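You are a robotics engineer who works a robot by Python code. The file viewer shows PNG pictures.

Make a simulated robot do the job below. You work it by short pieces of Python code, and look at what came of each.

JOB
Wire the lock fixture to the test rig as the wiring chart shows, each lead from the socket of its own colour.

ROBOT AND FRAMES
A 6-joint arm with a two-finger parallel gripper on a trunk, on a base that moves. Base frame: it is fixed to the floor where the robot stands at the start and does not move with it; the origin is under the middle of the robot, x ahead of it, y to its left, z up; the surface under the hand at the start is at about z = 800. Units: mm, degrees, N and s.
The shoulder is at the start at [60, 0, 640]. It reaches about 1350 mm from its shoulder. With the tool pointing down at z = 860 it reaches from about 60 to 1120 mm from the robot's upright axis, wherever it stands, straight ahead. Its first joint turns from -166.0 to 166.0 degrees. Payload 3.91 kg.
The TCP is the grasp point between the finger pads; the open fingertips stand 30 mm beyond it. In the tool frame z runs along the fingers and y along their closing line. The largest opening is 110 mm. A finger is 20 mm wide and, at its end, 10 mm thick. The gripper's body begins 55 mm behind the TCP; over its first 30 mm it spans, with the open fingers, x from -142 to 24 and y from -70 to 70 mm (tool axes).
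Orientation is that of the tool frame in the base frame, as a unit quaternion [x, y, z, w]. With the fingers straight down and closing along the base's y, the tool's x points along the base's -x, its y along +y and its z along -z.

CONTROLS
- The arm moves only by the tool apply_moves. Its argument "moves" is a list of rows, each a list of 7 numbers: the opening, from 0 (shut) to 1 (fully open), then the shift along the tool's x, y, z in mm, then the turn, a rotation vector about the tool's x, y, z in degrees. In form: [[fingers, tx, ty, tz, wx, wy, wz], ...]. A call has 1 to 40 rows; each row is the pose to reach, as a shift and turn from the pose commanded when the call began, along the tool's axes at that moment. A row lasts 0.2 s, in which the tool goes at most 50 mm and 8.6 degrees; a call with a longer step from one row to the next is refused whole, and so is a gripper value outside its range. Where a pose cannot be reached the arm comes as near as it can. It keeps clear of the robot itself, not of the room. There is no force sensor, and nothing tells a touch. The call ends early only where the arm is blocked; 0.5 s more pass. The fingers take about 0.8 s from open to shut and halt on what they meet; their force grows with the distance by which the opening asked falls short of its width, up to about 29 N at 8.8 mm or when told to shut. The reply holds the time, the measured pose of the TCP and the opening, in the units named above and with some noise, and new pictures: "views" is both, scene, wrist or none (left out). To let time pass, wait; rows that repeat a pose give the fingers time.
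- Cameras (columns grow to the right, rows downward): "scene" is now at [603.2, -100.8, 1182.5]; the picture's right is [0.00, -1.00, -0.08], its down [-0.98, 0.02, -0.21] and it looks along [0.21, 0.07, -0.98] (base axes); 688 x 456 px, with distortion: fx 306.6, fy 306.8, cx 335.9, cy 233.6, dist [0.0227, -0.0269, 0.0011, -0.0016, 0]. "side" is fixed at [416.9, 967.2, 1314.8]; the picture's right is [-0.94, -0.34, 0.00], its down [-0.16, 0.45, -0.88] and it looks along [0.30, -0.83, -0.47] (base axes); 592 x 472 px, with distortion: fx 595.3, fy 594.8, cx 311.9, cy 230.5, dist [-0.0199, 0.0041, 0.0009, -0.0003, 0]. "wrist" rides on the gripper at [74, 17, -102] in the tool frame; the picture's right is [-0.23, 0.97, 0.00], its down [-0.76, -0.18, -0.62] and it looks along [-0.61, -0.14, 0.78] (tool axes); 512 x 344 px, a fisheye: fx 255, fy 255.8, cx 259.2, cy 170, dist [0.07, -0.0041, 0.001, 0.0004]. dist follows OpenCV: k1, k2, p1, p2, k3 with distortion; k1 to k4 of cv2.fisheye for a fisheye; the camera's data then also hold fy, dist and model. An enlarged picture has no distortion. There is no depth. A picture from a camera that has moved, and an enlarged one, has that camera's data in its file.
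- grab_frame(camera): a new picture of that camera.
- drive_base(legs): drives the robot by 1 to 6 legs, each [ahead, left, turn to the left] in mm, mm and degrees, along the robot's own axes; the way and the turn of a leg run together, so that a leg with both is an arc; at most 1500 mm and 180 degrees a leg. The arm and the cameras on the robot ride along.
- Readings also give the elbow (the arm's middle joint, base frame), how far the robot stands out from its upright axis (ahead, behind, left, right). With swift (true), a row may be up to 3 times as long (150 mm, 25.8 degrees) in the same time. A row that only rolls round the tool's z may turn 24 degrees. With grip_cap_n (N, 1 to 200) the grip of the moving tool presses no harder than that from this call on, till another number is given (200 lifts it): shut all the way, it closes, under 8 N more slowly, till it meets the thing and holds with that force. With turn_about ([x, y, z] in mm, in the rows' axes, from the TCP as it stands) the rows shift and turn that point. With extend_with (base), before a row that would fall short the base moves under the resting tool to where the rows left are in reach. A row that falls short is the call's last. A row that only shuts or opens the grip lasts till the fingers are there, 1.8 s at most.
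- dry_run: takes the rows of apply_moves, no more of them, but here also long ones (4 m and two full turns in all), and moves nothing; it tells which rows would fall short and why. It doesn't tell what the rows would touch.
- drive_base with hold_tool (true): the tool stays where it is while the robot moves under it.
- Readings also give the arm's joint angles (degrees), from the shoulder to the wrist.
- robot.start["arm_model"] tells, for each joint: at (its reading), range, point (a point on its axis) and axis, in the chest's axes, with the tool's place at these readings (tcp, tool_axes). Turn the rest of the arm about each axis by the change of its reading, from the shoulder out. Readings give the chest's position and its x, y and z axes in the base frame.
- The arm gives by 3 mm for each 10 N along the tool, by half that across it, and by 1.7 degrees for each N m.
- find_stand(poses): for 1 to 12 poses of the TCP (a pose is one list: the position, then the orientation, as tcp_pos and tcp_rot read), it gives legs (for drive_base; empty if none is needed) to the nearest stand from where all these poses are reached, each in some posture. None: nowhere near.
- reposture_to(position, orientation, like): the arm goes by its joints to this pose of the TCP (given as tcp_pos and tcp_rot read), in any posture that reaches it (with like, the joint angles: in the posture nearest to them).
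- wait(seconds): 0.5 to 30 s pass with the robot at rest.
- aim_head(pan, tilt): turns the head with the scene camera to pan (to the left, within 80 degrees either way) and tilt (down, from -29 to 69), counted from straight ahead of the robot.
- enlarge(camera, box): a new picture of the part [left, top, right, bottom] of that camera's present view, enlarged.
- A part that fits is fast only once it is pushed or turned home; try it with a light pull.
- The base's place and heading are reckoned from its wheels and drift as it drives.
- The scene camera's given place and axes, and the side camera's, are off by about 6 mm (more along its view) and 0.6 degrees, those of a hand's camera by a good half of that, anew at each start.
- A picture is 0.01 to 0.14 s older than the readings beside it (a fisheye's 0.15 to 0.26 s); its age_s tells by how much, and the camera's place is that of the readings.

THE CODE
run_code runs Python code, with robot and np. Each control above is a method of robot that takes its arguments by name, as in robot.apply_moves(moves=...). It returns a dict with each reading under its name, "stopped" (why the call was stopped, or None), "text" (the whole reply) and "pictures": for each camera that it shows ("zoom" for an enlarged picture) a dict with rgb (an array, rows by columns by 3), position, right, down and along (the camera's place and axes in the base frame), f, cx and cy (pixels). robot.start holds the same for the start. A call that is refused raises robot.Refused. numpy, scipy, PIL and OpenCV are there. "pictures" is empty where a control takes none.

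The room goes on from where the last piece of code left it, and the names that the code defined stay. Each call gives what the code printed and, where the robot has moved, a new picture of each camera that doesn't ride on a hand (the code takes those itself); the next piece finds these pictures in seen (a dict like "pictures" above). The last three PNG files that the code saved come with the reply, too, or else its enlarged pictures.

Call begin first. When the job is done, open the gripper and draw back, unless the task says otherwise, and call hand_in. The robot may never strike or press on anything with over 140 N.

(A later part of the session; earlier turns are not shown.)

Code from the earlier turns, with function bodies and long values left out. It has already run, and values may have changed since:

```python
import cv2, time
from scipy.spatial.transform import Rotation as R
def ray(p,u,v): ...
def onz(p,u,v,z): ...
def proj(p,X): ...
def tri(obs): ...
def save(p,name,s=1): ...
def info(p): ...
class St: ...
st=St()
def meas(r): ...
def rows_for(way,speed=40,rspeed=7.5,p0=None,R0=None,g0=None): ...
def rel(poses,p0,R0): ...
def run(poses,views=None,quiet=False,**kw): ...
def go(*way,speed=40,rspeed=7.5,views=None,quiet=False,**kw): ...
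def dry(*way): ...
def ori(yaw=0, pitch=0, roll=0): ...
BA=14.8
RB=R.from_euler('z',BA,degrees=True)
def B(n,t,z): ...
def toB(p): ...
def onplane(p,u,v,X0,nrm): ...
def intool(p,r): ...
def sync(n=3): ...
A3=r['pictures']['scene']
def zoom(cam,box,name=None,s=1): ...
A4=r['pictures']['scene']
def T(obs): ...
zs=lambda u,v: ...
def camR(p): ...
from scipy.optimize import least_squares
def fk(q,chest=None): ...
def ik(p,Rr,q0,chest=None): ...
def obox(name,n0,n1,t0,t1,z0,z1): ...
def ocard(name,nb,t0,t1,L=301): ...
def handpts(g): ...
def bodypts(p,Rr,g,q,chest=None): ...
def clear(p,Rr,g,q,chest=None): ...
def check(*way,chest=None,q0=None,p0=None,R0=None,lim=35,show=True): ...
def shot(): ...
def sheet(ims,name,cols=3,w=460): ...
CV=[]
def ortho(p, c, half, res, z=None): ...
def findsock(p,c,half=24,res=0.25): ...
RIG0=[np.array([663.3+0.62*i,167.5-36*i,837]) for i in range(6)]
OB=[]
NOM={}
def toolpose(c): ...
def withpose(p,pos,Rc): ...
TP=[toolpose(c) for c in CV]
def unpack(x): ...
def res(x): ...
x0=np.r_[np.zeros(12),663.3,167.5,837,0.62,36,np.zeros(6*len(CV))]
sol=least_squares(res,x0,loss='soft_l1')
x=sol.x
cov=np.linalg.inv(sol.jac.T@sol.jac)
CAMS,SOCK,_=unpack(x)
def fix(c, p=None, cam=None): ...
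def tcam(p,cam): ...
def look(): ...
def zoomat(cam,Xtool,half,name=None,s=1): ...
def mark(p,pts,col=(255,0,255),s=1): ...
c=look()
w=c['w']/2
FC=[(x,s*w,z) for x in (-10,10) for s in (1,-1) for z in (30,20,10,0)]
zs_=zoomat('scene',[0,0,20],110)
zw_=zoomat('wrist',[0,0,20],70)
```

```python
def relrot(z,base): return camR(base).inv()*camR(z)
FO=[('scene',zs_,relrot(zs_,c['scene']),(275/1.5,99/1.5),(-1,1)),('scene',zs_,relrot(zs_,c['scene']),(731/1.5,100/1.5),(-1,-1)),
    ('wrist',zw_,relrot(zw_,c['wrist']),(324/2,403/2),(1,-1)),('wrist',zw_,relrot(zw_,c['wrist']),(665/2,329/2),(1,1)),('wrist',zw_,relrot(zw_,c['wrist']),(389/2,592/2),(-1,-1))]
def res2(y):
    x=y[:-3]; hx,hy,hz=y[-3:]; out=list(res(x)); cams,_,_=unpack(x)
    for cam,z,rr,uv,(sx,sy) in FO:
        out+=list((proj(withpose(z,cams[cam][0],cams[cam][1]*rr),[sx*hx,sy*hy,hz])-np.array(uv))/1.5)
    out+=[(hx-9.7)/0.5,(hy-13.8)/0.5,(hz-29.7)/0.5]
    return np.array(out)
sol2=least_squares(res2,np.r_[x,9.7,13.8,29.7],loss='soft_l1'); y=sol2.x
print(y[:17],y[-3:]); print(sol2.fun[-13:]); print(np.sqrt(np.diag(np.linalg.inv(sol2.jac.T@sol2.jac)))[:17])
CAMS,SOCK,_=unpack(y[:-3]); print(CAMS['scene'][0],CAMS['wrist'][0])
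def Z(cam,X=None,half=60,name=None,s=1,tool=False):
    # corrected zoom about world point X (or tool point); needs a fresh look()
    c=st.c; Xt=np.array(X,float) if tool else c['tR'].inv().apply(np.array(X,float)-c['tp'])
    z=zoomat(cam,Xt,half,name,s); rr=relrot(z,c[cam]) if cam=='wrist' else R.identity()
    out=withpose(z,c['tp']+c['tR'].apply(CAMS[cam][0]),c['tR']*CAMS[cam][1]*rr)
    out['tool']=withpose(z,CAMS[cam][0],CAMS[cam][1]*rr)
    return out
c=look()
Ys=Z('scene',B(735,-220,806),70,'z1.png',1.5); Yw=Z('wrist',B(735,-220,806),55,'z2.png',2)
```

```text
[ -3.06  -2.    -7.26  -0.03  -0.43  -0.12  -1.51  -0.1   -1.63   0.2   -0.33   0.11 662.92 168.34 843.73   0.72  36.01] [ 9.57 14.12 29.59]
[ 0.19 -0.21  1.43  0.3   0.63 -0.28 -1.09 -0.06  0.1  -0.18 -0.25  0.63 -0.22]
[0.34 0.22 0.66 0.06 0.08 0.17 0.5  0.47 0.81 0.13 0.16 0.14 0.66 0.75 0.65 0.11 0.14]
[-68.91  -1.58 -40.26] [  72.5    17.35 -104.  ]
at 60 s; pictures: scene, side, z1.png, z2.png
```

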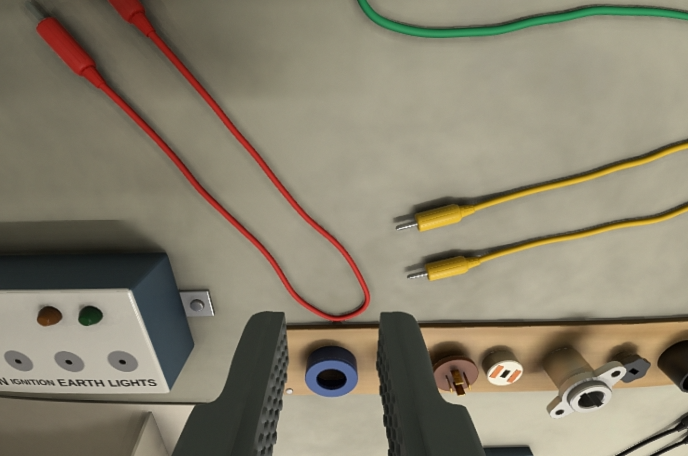

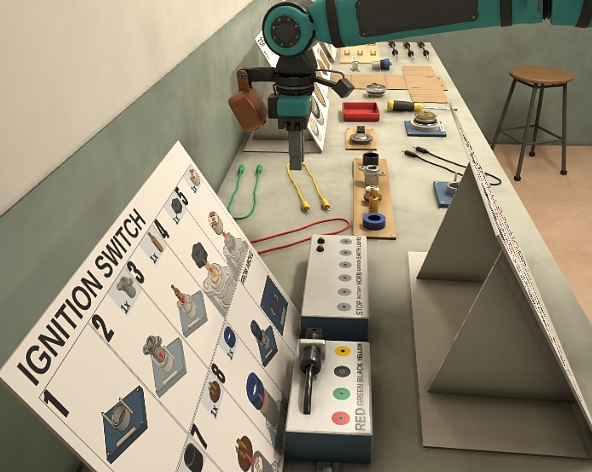

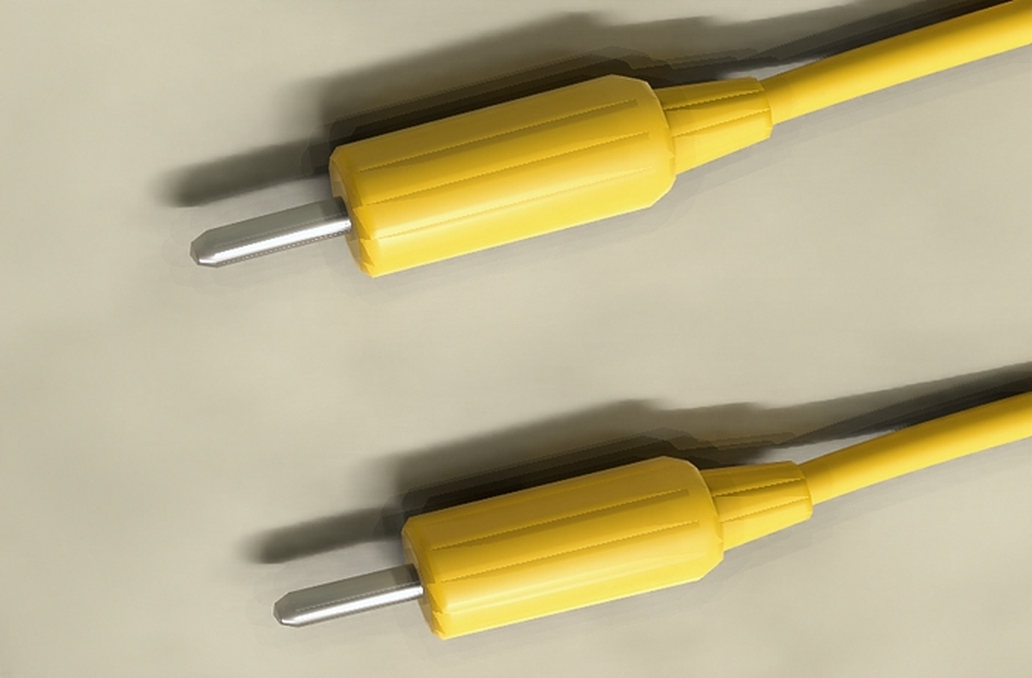

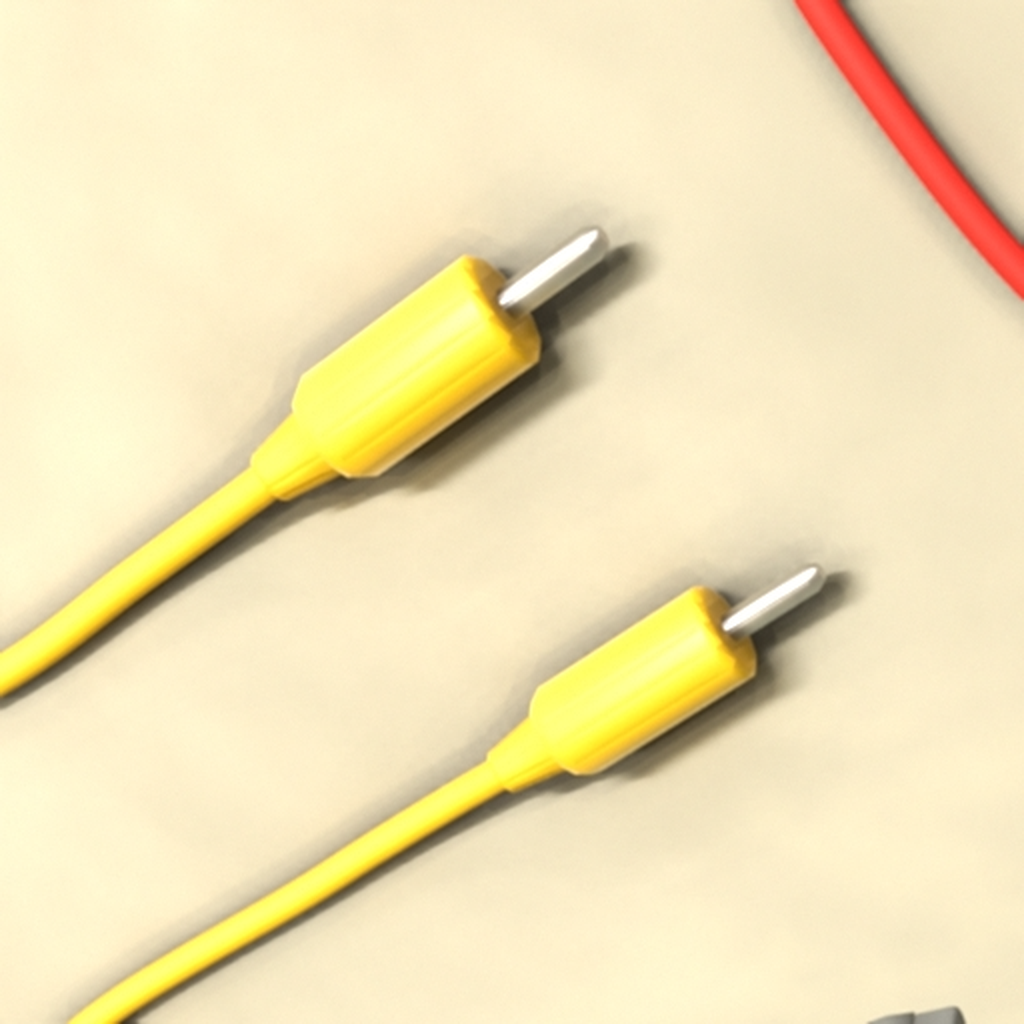

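```python
def S2(zs,a,zw,b,ss=1.5,sw=2): return T([(zs,a[0]/ss,a[1]/ss),(zw,b[0]/sw,b[1]/sw)])
P={}
for n,a,b in [('y1tip',(194,251),(822,570)),('y1front',(351,212),(729,629)),('y1end',(769,100),(499,777)),('y2tip',(277,613),(603,234)),('y2front',(423,580),(508,303)),('y2end',(808,489),(266,481))]:
    P[n],e=S2(Ys,a,Yw,b); print(n,P[n],e)
for k in ('y1','y2'):
    d=P[k+'tip']-P[k+'end']; print(np.linalg.norm(P[k+'tip']-P[k+'front']),np.linalg.norm(d),np.degrees(np.arctan2(d[1],d[0])))
X=B(*P['y1front']); dist=(X-Ys['position'])@Ys['along']; print('mm per px',dist/Ys['f']/1.5)
print('rear',toB(onz(Ys,668/1.5,127/1.5,P['y1front'][2])))
```

```text
y1tip [ 743.9  -190.36  806.28] [0.1, 0.1]
y1front [ 747.75 -203.67  806.41] [0.0, 0.0]
y1end [ 758.18 -238.47  806.34] [0.3, 0.3]
y2tip [ 705.53 -201.63  806.27] [0.1, 0.1]
y2front [ 709.28 -214.85  806.14] [0.2, 0.2]
y2end [ 719.6  -249.52  806.58] [0.2, 0.2]
13.85307018507621 50.187817662319056 106.52608911640299
13.744756004356551 49.91881205160928 106.36238248239694
mm per px 0.08754245958396505
rear [ 755.76 -229.96  806.41]
at 60 s; pictures: none, as the robot has not moved
```

```python
def graspG(th,h=5):
    t=np.radians(th); a=np.array([-np.sin(t),0,np.cos(t)]); up=np.array([-np.cos(t),0,-np.sin(t)])
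    return np.array([10,0,30.])+h*up+(h*np.tan(t)-h/np.tan(t))/2*a, a
SK={'STOP':(662.9,168.3),'BATTERY':(663.6,132.3),'IGNITION':(665.1,60.3),'EARTH':(665.8,24.3),'R':(659.5,366.5),'G':(660.2,330.7),'K':(660.9,294.9),'Y':(661.6,259.1)}
def chest_at(n,t): return (B(n,t,640),R.from_euler('z',0,degrees=True))
th=36; G,a=graspG(th); print(G)
def evalpose(p,Rr,ch,g=0.16):
    v=p-ch[0]; q0=np.array([-np.degrees(np.arctan2(v[1],v[0])),5,0,95,0,75,0.]); best=None
    yaw=np.degrees(np.arctan2(*(-Rr.apply([1,0,0]))[[1,0]]))
    q0[6]=(-(yaw+q0[0])+180)%360-180
    q,e=ik(p,Rr,q0,ch); cl=clear(p,Rr,g,q,ch); return q,e,cl
for sk in ('Y','R','STOP','EARTH'):
  for base in [(58,-15),(180,-15),(180,-250),(180,250),(180,480)]:
    s=''
    for psi in (-130,-110,-90,-70,-50,50,70,90,110,130):
        Rr=ori(BA+psi,-th); p=B(*SK[sk],863)-Rr.apply(G)
        q,e,cl=evalpose(p,Rr,chest_at(*base))
        cl={k:d for k,d in cl.items() if k[0]!='finger'}
        k=min(cl,key=cl.get); s+=' %d:%d(%s-%s)'%(psi,cl[k],k[0][:4],k[1][:4])
    print(sk,base,s)
```

```text
[ 6.91  0.   25.75]
Y (58, -15)  -130:-37(fore-char) -110:-19(fore-char) -90:0(fore-char) -70:15(fore-char) -50:-7(head-ignc) 50:-7(head-ignc) 70:0(head-tail) 90:0(fore-char) 110:-17(fore-char) 130:-34(fore-char)
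Y (180, -15)  -130:-37(fore-char) -110:-18(fore-char) -90:2(fore-char) -70:17(head-rig) -50:-7(head-ignc) 50:-7(head-ignc) 70:0(head-tail) 90:9(head-tail) 110:-9(fore-char) 130:-31(fore-char)
Y (180, -250)  -130:-30(fore-char) -110:-10(fore-char) -90:10(fore-char) -70:17(head-rig) -50:-7(head-ignc) 50:-10(uppe-benc) 70:-3(uppe-benc) 90:3(fore-char) 110:-9(fore-char) 130:-28(fore-char)
Y (180, 250)  -130:-38(fore-char) -110:-19(fore-char) -90:2(fore-char) -70:17(head-rig) -50:-7(head-ignc) 50:-7(head-ignc) 70:0(head-tail) 90:2(fore-char) 110:-18(fore-char) 130:-38(fore-char)
Y (180, 480)  -130:-32(fore-char) -110:-11(fore-char) -90:10(fore-char) -70:17(head-rig) -50:-7(head-ignc) 50:-7(head-ignc) 70:0(head-tail) 90:9(head-tail) 110:4(fore-char) 130:-29(fore-char)
R (58, -15)  -130:-36(fore-char) -110:-19(fore-char) -90:0(fore-char) -70:-9(head-lock) -50:-6(head-lock) 50:-5(head-ignc) 70:0(fore-char) 90:3(fore-char) 110:7(fore-char) 130:5(fore-char)
R (180, -15)  -130:-34(fore-char) -110:-16(fore-char) -90:0(head-lock) -70:-9(head-lock) -50:-6(head-lock) 50:-5(head-ignc) 70:12(uppe-benc) 90:13(fore-char) 110:4(fore-char) 130:-2(fore-char)
R (180, -250)  -130:-30(fore-char) -110:-9(fore-char) -90:0(head-lock) -70:-9(head-lock) -50:-6(head-lock) 50:-27(uppe-benc) 70:-20(uppe-benc) 90:-16(fore-char) 110:-17(fore-char) 130:-22(fore-char)
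R (180, 250)  -130:-40(fore-char) -110:-22(fore-char) -90:0(fore-char) -70:-9(head-lock) -50:-6(head-lock) 50:-5(head-ignc) 70:26(body-ignc) 90:43(fore-char) 110:39(fore-char) 130:28(fore-char)
R (180, 480)  -130:-36(fore-char) -110:-16(fore-char) -90:0(head-lock) -70:-9(head-lock) -50:-6(head-lock) 50:-5(head-ignc) 70:26(body-ignc) 90:44(body-ignc) 110:59(head-benc) 130:55(wris-char)
STOP (58, -15)  -130:-37(fore-char) -110:-19(fore-char) -90:0(fore-char) -70:15(fore-char) -50:15(body-ignc) 50:-8(head-ignc) 70:-9(head-lock) 90:-2(head-lock) 110:-17(fore-char) 130:-34(fore-char)
STOP (180, -15)  -130:-38(fore-char) -110:-20(fore-char) -90:0(fore-char) -70:17(head-rig) -50:15(body-ignc) 50:-8(head-ignc) 70:-9(head-lock) 90:-2(head-lock) 110:-12(fore-char) 130:-32(fore-char)
STOP (180, -250)  -130:-32(fore-char) -110:-13(fore-char) -90:7(fore-char) -70:17(head-rig) -50:15(body-ignc) 50:-8(head-ignc) 70:-9(head-lock) 90:-2(head-lock) 110:-7(fore-char) 130:-28(fore-char)
STOP (180, 250)  -130:-35(fore-char) -110:-15(fore-char) -90:5(fore-char) -70:17(head-rig) -50:15(body-ignc) 50:-8(head-ignc) 70:-9(head-lock) 90:-2(head-lock) 110:-20(fore-char) 130:-38(fore-char)
STOP (180, 480)  -130:-29(fore-char) -110:-8(fore-char) -90:12(fore-char) -70:17(head-rig) -50:12(uppe-benc) 50:-8(head-ignc) 70:-9(head-lock) 90:-2(head-lock) 110:-16(fore-char) 130:-34(fore-char)
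EARTH (58, -15)  -130:-25(fore-char) -110:-2(fore-char) -90:11(fore-char) -70:20(fore-char) -50:21(fore-char) 50:-8(head-ignc) 70:16(fore-char) 90:0(fore-char) 110:-17(fore-char) 130:-34(fore-char)
EARTH (180, -15)  -130:-27(fore-char) -110:-5(fore-char) -90:11(fore-char) -70:25(fore-char) -50:25(head-rig) 50:-8(head-ignc) 70:17(head-rig) 90:5(fore-char) 110:-15(fore-char) 130:-34(fore-char)
EARTH (180, -250)  -130:-2(fore-char) -110:19(body-guss) -90:20(head-boar) -70:34(head-rig) -50:25(head-rig) 50:-8(head-ignc) 70:17(head-rig) 90:13(fore-char) 110:-7(fore-char) 130:-29(fore-char)
EARTH (180, 250)  -130:-30(fore-char) -110:-9(fore-char) -90:12(fore-char) -70:27(fore-char) -50:21(uppe-benc) 50:-8(head-ignc) 70:17(head-rig) 90:2(fore-char) 110:-18(fore-char) 130:-35(fore-char)
EARTH (180, 480)  -130:-26(fore-char) -110:-6(fore-char) -90:10(uppe-benc) -70:1(uppe-benc) -50:-4(uppe-benc) 50:-8(head-ignc) 70:17(head-rig) 90:10(fore-char) 110:-10(fore-char) 130:-29(fore-char)
at 60 s; pictures: none, as the robot has not moved
```

```python
ZS=843.7; ZT=800.3
def resync():
    c=look(); st.p,st.R=c['tp'].copy(),c['tR']; return c
def reach(p,Rr=None,g=None,speed=30,tol=0.5,n=2,**kw):
    Rr=st.R if Rr is None else Rr
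    go((p,Rr,g),speed=speed,quiet=True,**kw); c=resync()
    for i in range(n):
        if np.linalg.norm(st.p-p)<tol and (st.R*Rr.inv()).magnitude()<0.004: break
        go((p,Rr,g),speed=speed,quiet=True); c=resync()
    print('at',toB(st.p),'err',toB(st.p-p),'grip',c['w']); return c
def topview(c,cen,half=(60,90),res=0.2,name=None,cam='S',grid=10):
    p=c[cam] if isinstance(c,dict) and cam in c else c
    im=ortho(p,cen,half,res).copy(); hn,ht=half
    for n in np.arange(np.ceil((cen[0]-hn)/grid)*grid,cen[0]+hn,grid):
        i=int(round((cen[0]+hn-n)/res)); cv2.line(im,(0,i),(6,i),(0,0,255),1); cv2.putText(im,'%d'%n,(8,i+4),0,0.35,(0,0,255),1)
    for t in np.arange(np.ceil((cen[1]-ht)/grid)*grid,cen[1]+ht,grid):
        j=int(round((cen[1]+ht-t)/res)); cv2.line(im,(j,0),(j,6),(0,0,255),1); cv2.putText(im,'%d'%t,(j-12,18),0,0.35,(0,0,255),1)
    if name: save(im,name)
    return im
def plugpts(front,a):
    a=np.array(a)/np.linalg.norm(a); return np.array([front+14*a,front,front-27.5*a,front-36*a])
front=B(*P['y2front']); ang=106.4
a=B(np.cos(np.radians(ang)),np.sin(np.radians(ang)),0)
tg=front-4*a; tg[2]=831.3; Rg=ori(BA+ang)
check((tg+[0,0,100],Rg),(tg,Rg),lim=45)
resync(); go((tg+[0,0,100],Rg),speed=30); c=reach(tg+[0,0,25],Rg)
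Ys=Z('scene',front-8*a,70); Yw=Z('wrist',front-8*a,50)
save(mark(Ys,plugpts(front,a),s=1.5),'z1.png'); save(mark(Yw,plugpts(front,a),s=2),'z2.png')
```

```text
clear [('finger-bench', 1), ('finger-board', 20), ('head-board', 22), ('body-board', 36)] jmargin [160.  93.  45. 164.  36.  48.] ikerr 0.0 qend [   3.   11.    0.  102.    0.   66. -124.] min|pitch| 66.0
t 63.7 pos [744.  -31.3 931.3] err [ 1.3  -1.34  0.  ] rot err [ 0.16  0.04 -0.02] grip 26.6 j [2.6, 8.8, 0.0, 94.3, 0.2, 76.7, -123.9]
at [ 709.82 -218.63  857.14] err [-0.59  0.06  0.84] grip 26.6
at 68 s; pictures: scene, side, z1.png, z2.png
```

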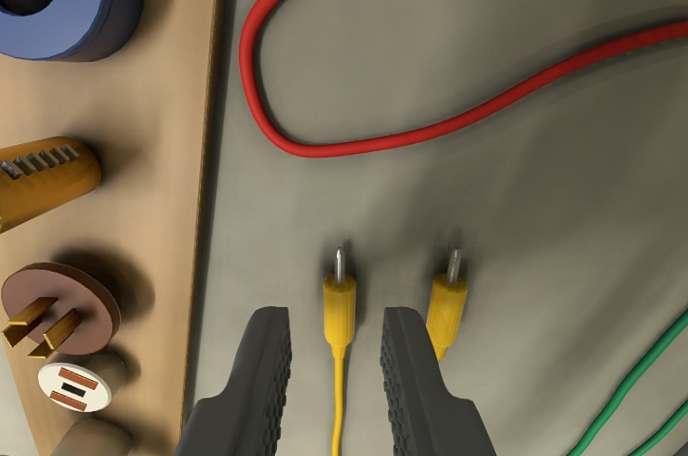

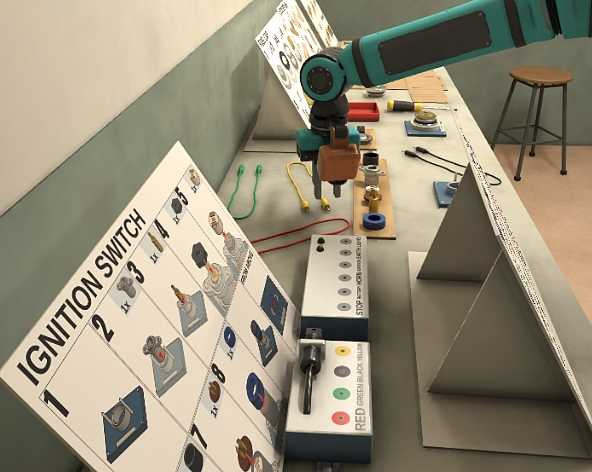

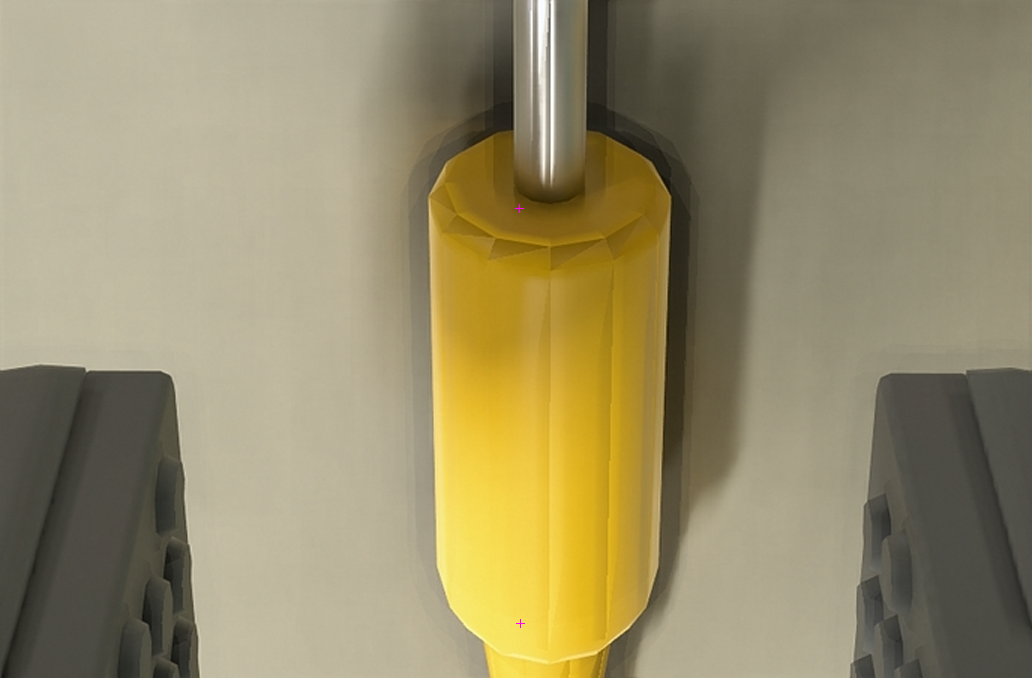

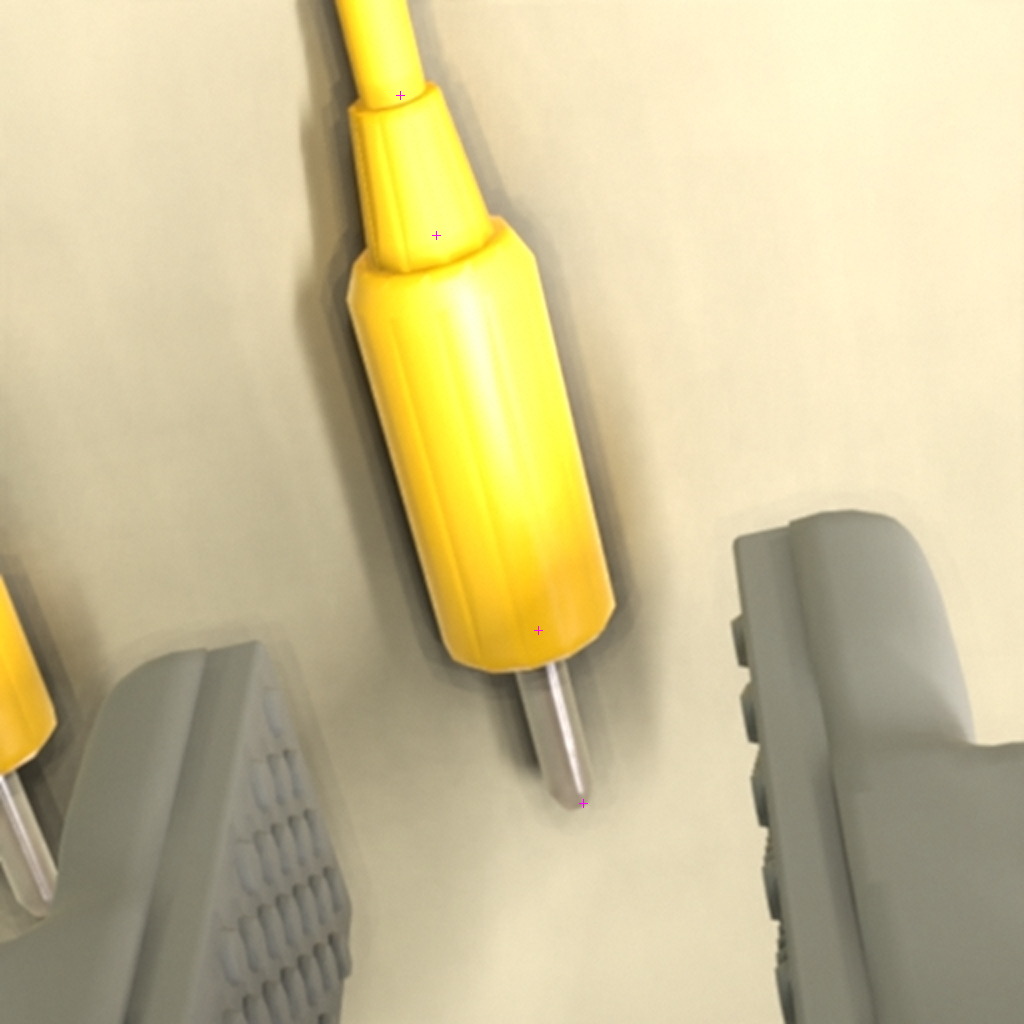

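```python
def TT(zs,a,zw,b,ss=1.5,sw=2): return tri([(zs['tool'],a[0]/ss,a[1]/ss),(zw['tool'],b[0]/sw,b[1]/sw)])
Ft,e=TT(Ys,(550,181),Yw,(531,628)); print(Ft,e, 'world z',(st.c['tp']+st.c['tR'].apply(Ft))[2])
def outline(p,front,a,s=1,col=(255,0,255),im=None):
    a=np.array(a,float)/np.linalg.norm(a); e1=np.cross(a,[0.13,0.97,0.2]); e1/=np.linalg.norm(e1); e2=np.cross(a,e1)
    if im is None: im=cv2.resize(np.ascontiguousarray(p['rgb']),None,fx=s,fy=s,interpolation=cv2.INTER_CUBIC)
    ph=np.linspace(0,2*np.pi,33)
    for d,r_ in [(14,0.9),(12.5,1.8),(0,1.8),(-0.7,6),(-26,6),(-36,2.9)]:
        X=front+d*a+r_*(np.cos(ph)[:,None]*e1+np.sin(ph)[:,None]*e2)
        uv=(proj(p,X)+.5)*s-.5; cv2.polylines(im,[np.int32(uv*16)],True,col,1,cv2.LINE_AA,4)
    return im
save(outline(Ys['tool'],Ft,[-1,0,0],1.5),'z1.png'); save(outline(Yw['tool'],Ft,[-1,0,0],1.5),'z2.png')
```

```text
[-4.54 -1.62 52.6 ] [0.5, 0.5] world z 804.512540813831
at 68 s; pictures: z1.png, z2.png
```

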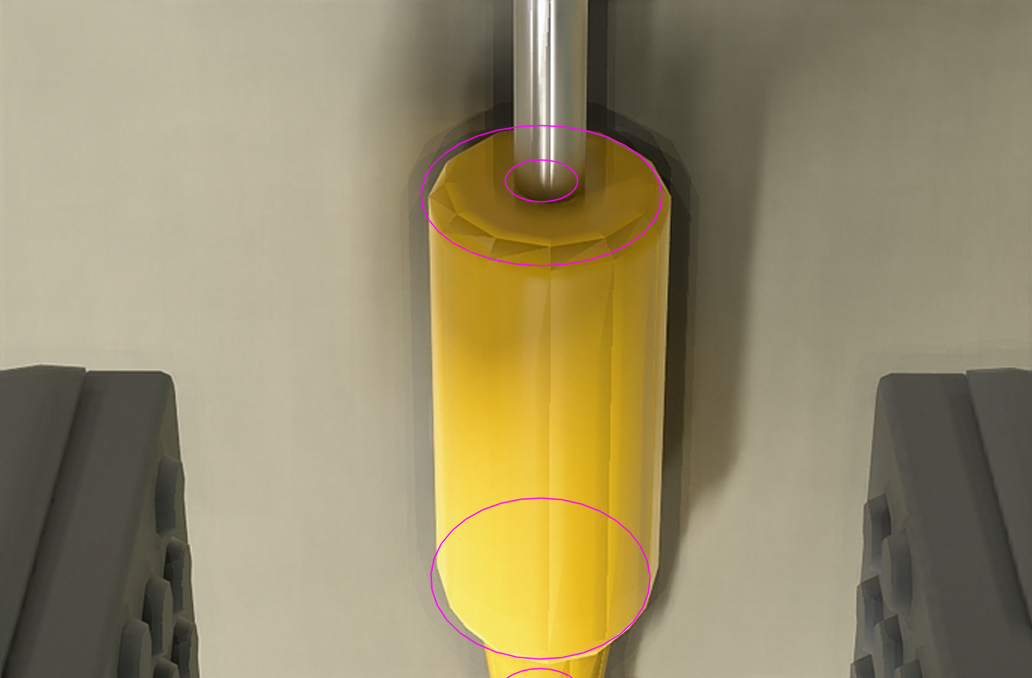

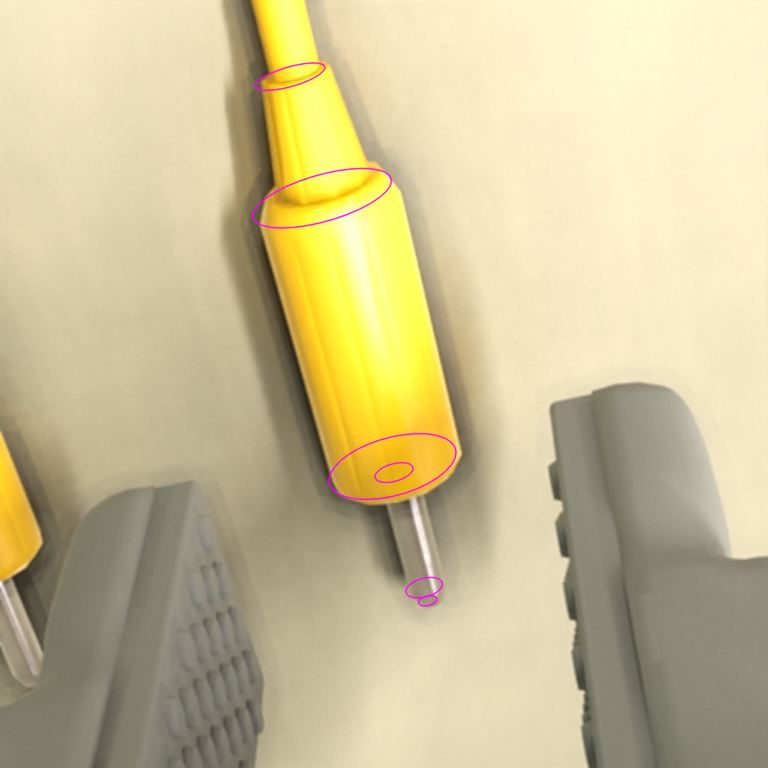

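```python
print(proj(Ys['tool'],[[-9.57,14.12,29.59],[-9.57,-14.12,29.59]])*1.5, (175,373),(880,374))
print(proj(Yw['tool'],[[9.57,-14.12,29.59],[9.57,14.12,29.59],[-9.57,-14.12,29.59]])*2,(259,641),(734,540),(351,910))
c=st.c
print(np.degrees(((NOM['wrist'][1].inv()*NOM['scene'][1]).inv()*(camR(c['wrist']).inv()*camR(c['scene']))).as_rotvec()), st.last['head pan, tilt'])
print(info(Ys))
print(np.degrees(relrot(zs_,CV[0]['scene']).magnitude()))
```

```text
[[142.87 407.78]
 [857.   411.1 ]] (175, 373) (880, 374)
[[262.04 641.49]
 [732.11 538.82]
 [350.74 906.28]] (259, 641) (734, 540) (351, 910)
[ 0.03  0.06 -0.  ] [0.1, 26.0]
{'position': array([707.69,  29.87, 897.08]), 'right': array([ 0.86,  0.52, -0.01]), 'down': array([ 0.47, -0.77,  0.44]), 'along': array([ 0.22, -0.38, -0.9 ]), 'f': 1497.5, 'cx': 348.0, 'cy': -109.1, 'age_s': 0.051, 'rgb': (452, 688, 3), 'tool': {'position': array([-68.91,  -1.58, -40.26]), 'right': array([ 0.  , -1.  ,  0.01]), 'down': array([ 0.9 , -0.  , -0.44]), 'along': array([0.44, 0.01, 0.9 ]), 'f': 1497.5, 'cx': 348.0, 'cy': -109.1, 'age_s': 0.051, 'rgb': array([[[193, 186, 163],
        [192, 184, 162],
        [189, 181, 159],
        ...,
        [129, 124, 103],
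        [129, 125, 102],
        [128, 124, 100]],

       [[194, 187, 163],
        [188, 181, 158],
        [188, 182, 159],
        ...,
        [129, 123, 102],
        [127, 121, 100],
        [128, 124, 101]],

       [[191, 186, 161],
        [191, 185, 161],
        [189, 183, 160],
        ...,
        [128, 122, 101],
        [128, 123, 101],
        [128, 124, 102]],

       ...,

       [[ 58,  59,  53],
        [ 33,  33,  28],
        [ 24,  23,  19],
        ...,
        [ 74,  75,  68],
        [ 75,  75,  68],
        [ 75,  74,  66]],

       [[ 54,  56,  50],
        [ 27,  27,  22],
        [ 22,  22,  18],
        ...,
        [ 74,  74,  66],
        [ 75,  74,  66],
        [ 75,  74,  66]],

       [[ 49,  50,  45],
        [ 24,  24,  19],
        [ 22,  22,  18],
        ...,
        [ 75,  74,  66],
        [ 76,  74,  67],
        [ 75,  74,  67]]], shape=(452, 688, 3), dtype=uint8)}}
26.262078234826074
at 68 s; pictures: none, as the robot has not moved
```

```python
def crop(p,box,s): 
    return cv2.resize(p['rgb'][box[1]:box[3],box[0]:box[2]],None,fx=s,fy=s,interpolation=cv2.INTER_CUBIC)
ims=[]
for p in [A3,A4]+[c['scene'] for c in CV]:
    a_=crop(p,[125,300,175,345],4); b_=crop(p,[505,300,555,345],4); im=np.hstack([a_,b_]).copy()
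    im[48,:]=(255,0,255); im[:,100]=(255,0,255); im[:,288]=(255,0,255); ims.append(im)
sheet(ims,'c1.png',3,400)
for i in range(3):
    c=look(); print(st.last['head pan, tilt']); ims.append(crop(c['scene'],[240,290,430,330],5))
save(np.vstack(ims[-3:]),'c2.png')
```

```text
[0.1, 26.0]
[0.1, 26.0]
[0.1, 26.0]
at 69 s; pictures: scene, side, c1.png, c2.png
```

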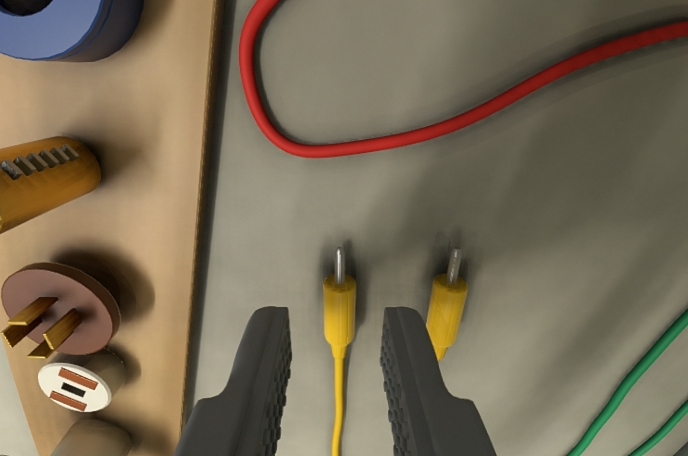

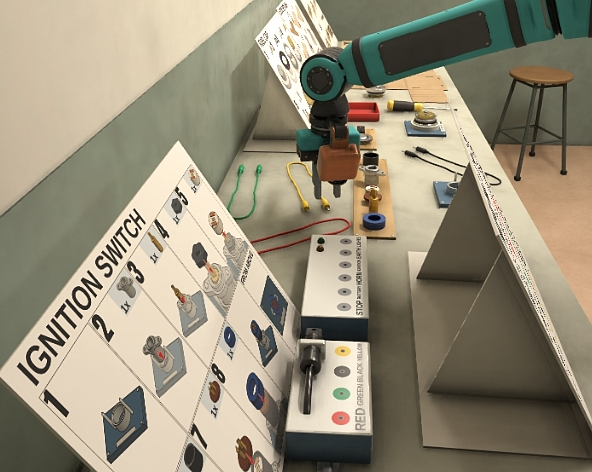

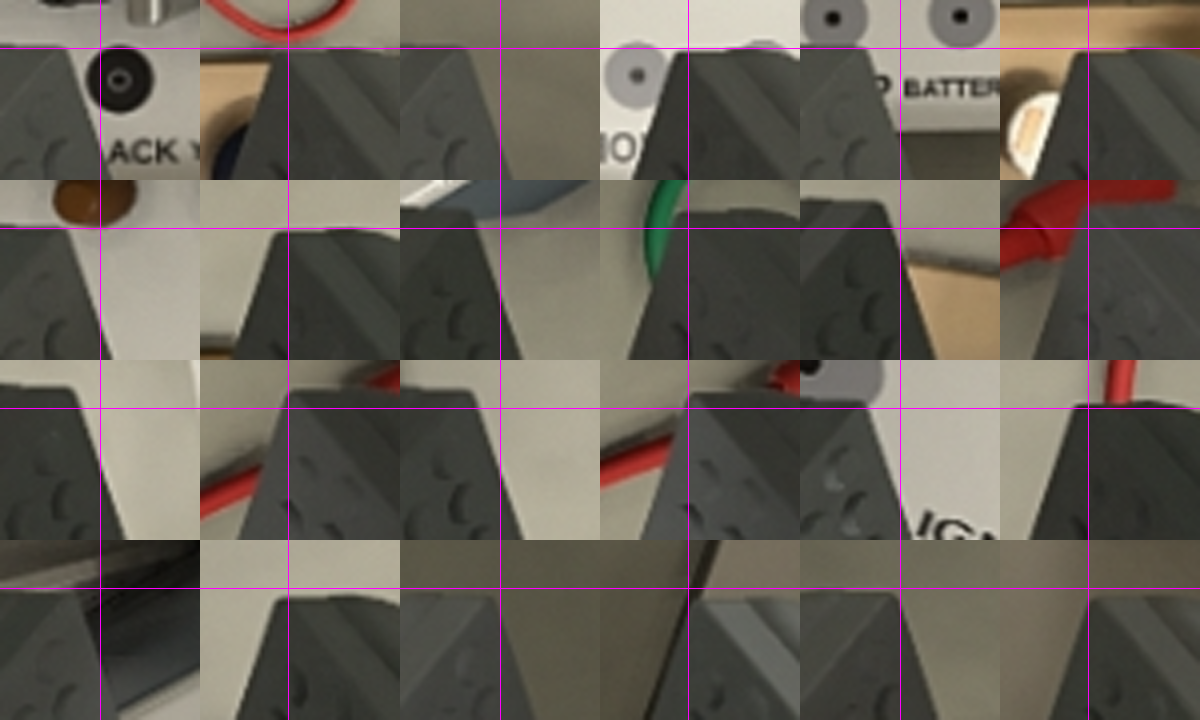

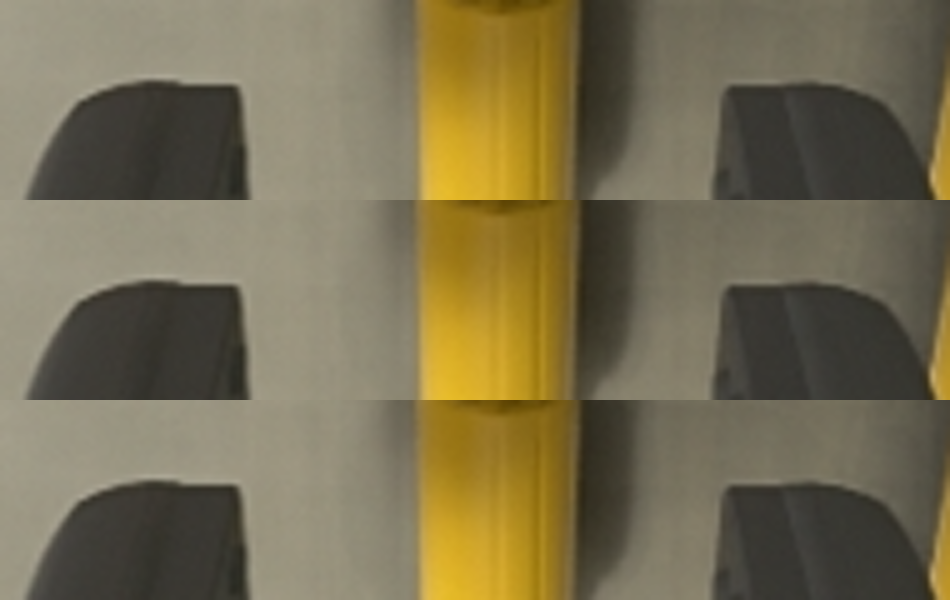

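```python
from scipy.ndimage import map_coordinates, gaussian_filter
def fingercorner(p,uv0,side,slope,rng=9):
    # side=+1: finger lies to the left of corner; slope: du/dv of inner edge
    g=p['rgb'].astype(np.float32); g=np.log(g+20)
    gy=gaussian_filter(g,(0.7,0.7,0),order=(1,0,0)).mean(2); gx=gaussian_filter(g,(0.7,0.7,0),order=(0,1,0)).mean(2)
    du,dv=np.meshgrid(np.arange(-rng,rng,0.1),np.arange(-rng,rng,0.1)); sc=0
    for k in np.arange(1.5,8,1): sc=sc+np.sqrt(np.clip(-map_coordinates(gy,[uv0[1]+dv,uv0[0]+du-side*k],order=3,prefilter=False),0,None))
    for k in np.arange(3,16,2): sc=sc+np.sqrt(np.clip(side*map_coordinates(gx,[uv0[1]+dv+k,uv0[0]+du+slope*k],order=3,prefilter=False),0,None))
    i=np.unravel_index(sc.argmax(),sc.shape); return np.array([uv0[0]+du[i],uv0[1]+dv[i]]),sc.max()
FV=[]
for c_ in CV:
    l=fingercorner(c_['scene'],(145,311),1,0.33); r_=fingercorner(c_['scene'],(527,311),-1,-0.33); FV.append((l[0],r_[0]))
    print(l,r_,np.degrees(np.arctan2(*(-c_['R'].apply([1,0,0]))[[1,0]])).round(0),np.degrees(np.arccos(-c_['R'].apply([0,0,1])[2])).round(0))
```

```text
(array([140.9, 311.2]), np.float32(5.5957313)) (array([523.2, 312.4]), np.float32(7.9008017)) 15.0 26.0
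(array([141.2, 311.4]), np.float32(7.472741)) (array([523.2, 312.3]), np.float32(8.383922)) 15.0 20.0
(array([140.8, 302.8]), np.float32(5.748384)) (array([524.2, 307.3]), np.float32(4.674736)) 75.0 35.0
(array([145.3, 304.8]), np.float32(7.559733)) (array([520.8, 319.9]), np.float32(2.8335538)) 115.0 45.0
(array([142.9, 306.3]), np.float32(8.570945)) (array([526.7, 306.8]), np.float32(6.0999675)) 105.0 10.0
(array([142.6, 307. ]), np.float32(7.8389645)) (array([527. , 307.6]), np.float32(4.21446)) 105.0 0.0
(array([140.8, 309.6]), np.float32(7.2764897)) (array([523.1, 310.6]), np.float32(8.185917)) 45.0 0.0
(array([140.3, 312.7]), np.float32(3.9974966)) (array([523.6, 314. ]), np.float32(8.358416)) -15.0 0.0
(array([148., 313.]), np.float32(3.1810658)) (array([524.4, 316.9]), np.float32(3.878557)) -75.0 0.0
(array([148.6, 312.5]), np.float32(5.872488)) (array([526.9, 313.7]), np.float32(4.5114794)) -75.0 15.0
at 69 s; pictures: none, as the robot has not moved
```

```python
FG=[(0,0),(0,1),(1,0),(1,1),(3,0),(4,0),(4,1),(5,0),(6,0),(6,1),(7,1),(9,0)]
cF=dict(tR=ori(BA,0))
FO2=[(o[0],o[1],o[2],o[3],o[4],ori(BA,0)) for o in FO]
rrw=relrot(Yw['tool'],tcam(st.c['wrist'],'wrist'))
FO2+=[('scene',Ys,R.identity(),(175/1.5,373/1.5),(-1,1),Rg),('scene',Ys,R.identity(),(880/1.5,374/1.5),(-1,-1),Rg),
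 ('wrist',Yw,rrw,(259/2,641/2),(1,-1),Rg),('wrist',Yw,rrw,(734/2,540/2),(1,1),Rg),('wrist',Yw,rrw,(351/2,910/2),(-1,-1),Rg)]
def camtool(cams,wo,cam,Rt):
    p,Rc=cams[cam]
    if cam=='scene': return p+Rt.inv().apply(wo[:3]), R.from_rotvec(Rt.inv().apply(np.radians(wo[3:6])))*Rc
    return p,Rc
def res3(y,rotprior=0.6):
    x=y[:-11]; hx,hy,hz=y[-11:-8]; wo=y[-8:-2]; d0=y[-2:]; cams,S,V=unpack(x); out=[]
    for vi,cam,k,uv in OB:
        p,Rt=V[vi]; cp,cR=camtool(cams,wo,cam,Rt); q=withpose(CV[vi][cam],p+Rt.apply(cp),Rt*cR); out+=list((proj(q,S[k])-uv)/0.25)
    out+=list(x[0:3]/6)+list(x[3:6]/0.8)+list(x[6:9]/4)+list(x[9:12]/0.5)+list(wo[:3]/5)+list(wo[3:]/rotprior)+list(d0/1.0)
    for i in range(len(CV)): out+=list(x[17+6*i:20+6*i]/0.6)+list(x[20+6*i:23+6*i]/0.08)
    out+=[(hx-9.7)/0.5,(hy-13.8)/0.5,(hz-29.7)/0.5]
    for vi,k in FG:
        cp,cR=camtool(cams,wo,'scene',V[vi][1]); sy=1-2*k
        out+=list((proj(withpose(CV[vi]['scene'],cp,cR),[-hx,sy*(hy-13.3+55.1),hz])-FV[vi][k]-d0*[sy,1])/0.4)
    for cam,z,rr,uv,(sx,sy),Rt in FO2:
        cp,cR=camtool(cams,wo,cam,Rt)
        out+=list((proj(withpose(z,cp,cR*rr),[sx*hx,sy*hy,hz])-np.array(uv))/1.5)
    return np.array(out)
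sol3=least_squares(res3,np.r_[y,np.zeros(8)],loss='soft_l1'); y3=sol3.x; sd3=np.sqrt(np.diag(np.linalg.inv(sol3.jac.T@sol3.jac)))
print(y3[:17],y3[-11:]); print(sd3[:17],sd3[-11:]); print(sol3.fun[-44:]); print('px rms',np.sqrt(np.mean((sol3.fun[:2*len(OB)]*.25)**2))); print(y3[17:-11].reshape(-1,6).std(0))
```

```text
[ -3.08  -0.6   -8.57   0.16  -0.2   -0.11  -0.88  -0.13  -0.92  -0.09  -0.2    0.01 663.52 167.52 844.17   0.74  36.01] [ 9.65 14.07 29.59  0.62 -1.17 -0.29  0.05 -0.08 -0.   -1.17  0.46]
[0.27 0.16 0.6  0.05 0.07 0.06 0.38 0.31 0.69 0.11 0.08 0.08 0.35 0.63 0.52 0.04 0.11] [0.11 0.09 0.44 0.12 0.09 0.14 0.04 0.06 0.05 0.68 0.25]
[ 0.41  0.09  0.21 -0.38 -0.14 -0.23  0.02  0.11  0.13 -0.06  0.08  0.1  -0.47  0.48 -0.05 -0.07 -0.73  0.15  0.56 -0.16  0.27  0.19  0.49 -0.01  0.17 -0.19
 -1.33  0.1   0.14 -0.28 -1.59  0.27 -0.32  0.28 -2.1  -0.27  0.03 -0.03  0.34  0.15 -1.35  0.06 -0.64 -0.58]
px rms 0.10918383644827531
[0.36 0.22 0.2  0.01 0.01 0.03]
at 69 s; pictures: none, as the robot has not moved
```

```python
CAMS,SOCK,_=unpack(y3[:-11]); WO=y3[-8:-2]; ZS=844.2
def camw(c,cam):
    cp,cR=camtool(CAMS,WO,cam,c['tR']); return cp,cR
def look():
    c=shot(); c['tp'],c['tR']=toolpose(c)
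    for cam,k in (('scene','S'),('wrist','W')):
        cp,cR=camw(c,cam); c[k]=withpose(c[cam],c['tp']+c['tR'].apply(cp),c['tR']*cR); c[k]['tool']=withpose(c[cam],cp,cR)
    st.c=c; return c
def Z(cam,X=None,half=60,name=None,s=1,tool=False):
    c=st.c; Xt=np.array(X,float) if tool else c['tR'].inv().apply(np.array(X,float)-c['tp'])
    z=zoomat(cam,Xt,half,name,s); rr=relrot(z,c[cam]) if cam=='wrist' else R.identity(); cp,cR=camw(c,cam)
    out=withpose(z,c['tp']+c['tR'].apply(cp),c['tR']*cR*rr); out['tool']=withpose(z,cp,cR*rr)
    return out
c=resync()
Ys=Z('scene',front-8*a,70); Yw=Z('wrist',front-8*a,50)
Ft,e=TT(Ys,(550,181),Yw,(531,631)); print(Ft,e, 'world',toB(st.c['tp']+st.c['tR'].apply(Ft)))
save(outline(Ys['tool'],Ft,[-1,0,0],1),'z1.png'); save(outline(Yw['tool'],Ft,[-1,0,0],1.5),'z2.png')
```

```text
[-4.26 -1.6  51.47] [0.7, 0.7] world [ 710.24 -214.31  805.61]
at 70 s; pictures: scene, side, z1.png, z2.png
```

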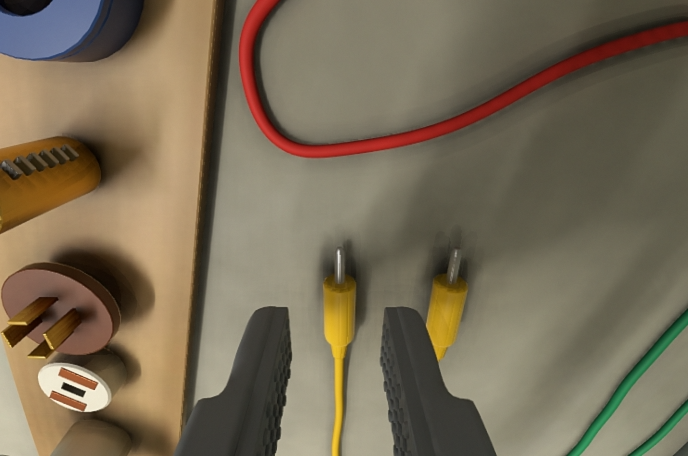

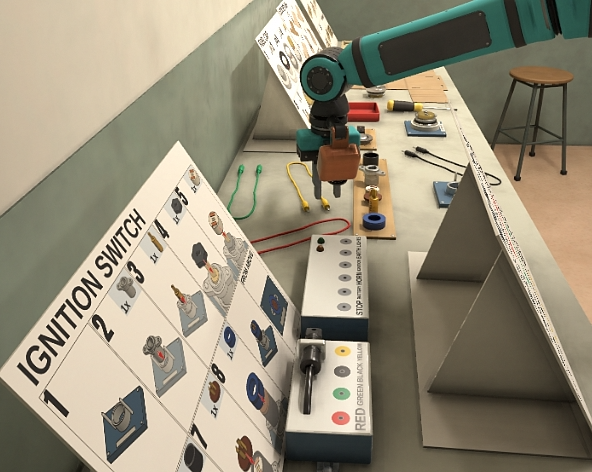

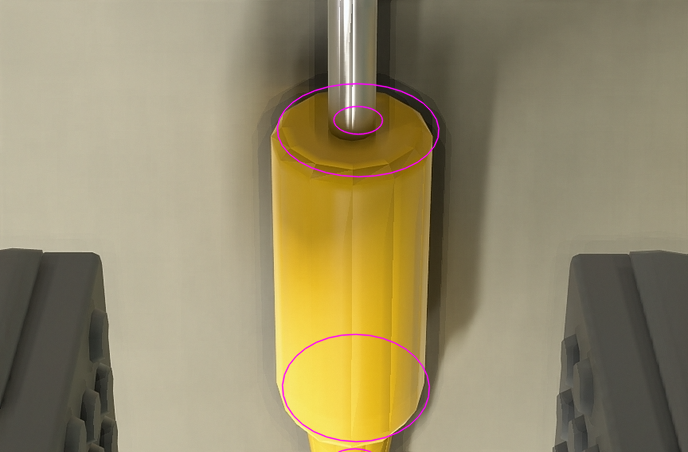

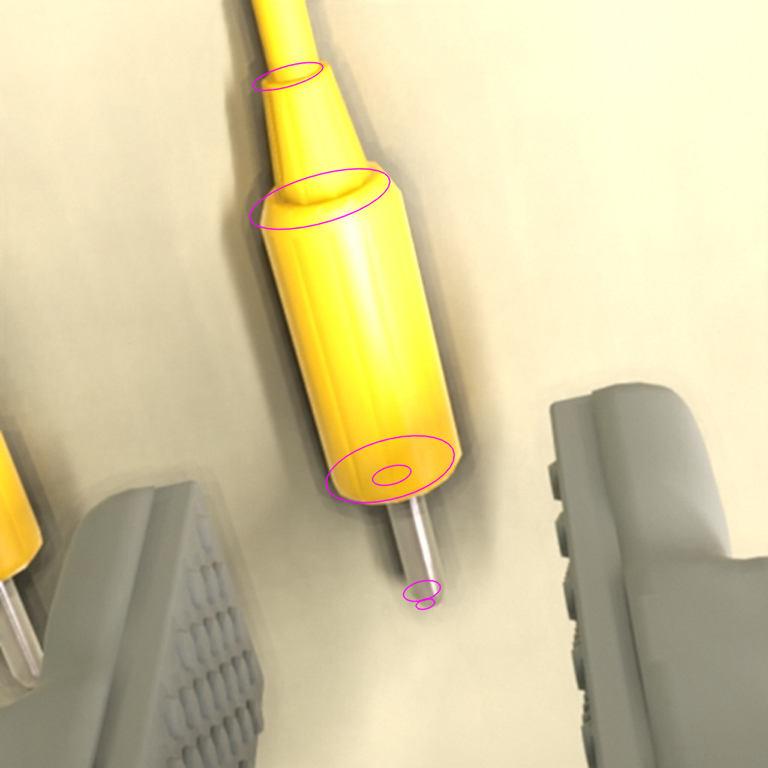

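```python
Ft,e=TT(Ys,(528,183),Yw,(531,631)); print(Ft,e)
def tmove(d,g=None,speed=15,**kw):
    return go((st.p+st.R.apply(d),None,g),speed=speed,**kw)
def grip(g,cap=None,n=3):
    kw={} if cap is None else dict(grip_cap_n=cap)
    r=run([(st.p,st.R,g)]*n,quiet=True,**kw); print('grip',r['grip_width']); return r
tmove([0,Ft[1],Ft[2]-24.4],speed=8)
grip(0,10,6)
tmove([0,0,-30],speed=10)
c=look(); print(c['w'])
Ys=Z('scene',[-2,0,25],80,tool=True); Yw=Z('wrist',[5,0,25],55,tool=True)
save(outline(Ys['tool'],np.array([-4.2,0,24.4]),[-1,0,0],1.5),'z1.png'); save(outline(Yw['tool'],np.array([-4.2,0,24.4]),[-1,0,0],1.5),'z2.png')
```

```text
[-4.19 -1.05 51.3 ] [0.1, 0.1]
t 70.8 pos [744.1 -29.  830.7] err [1.02 0.61 0.49] rot err [-0.06 -0.08  0.17] grip 26.6 j [2.3, 10.9, 0.0, 102.4, -0.2, 66.2, -123.4]
grip 11.0
t 74.4 pos [742.1 -28.4 859.9] err [-0.9   1.1  -0.31] rot err [0.26 0.26 0.01] grip 10.9 j [2.4, 10.3, 0.0, 100.1, 0.1, 69.6, -123.6]
10.9
at 75 s; pictures: scene, side, z1.png, z2.png
```

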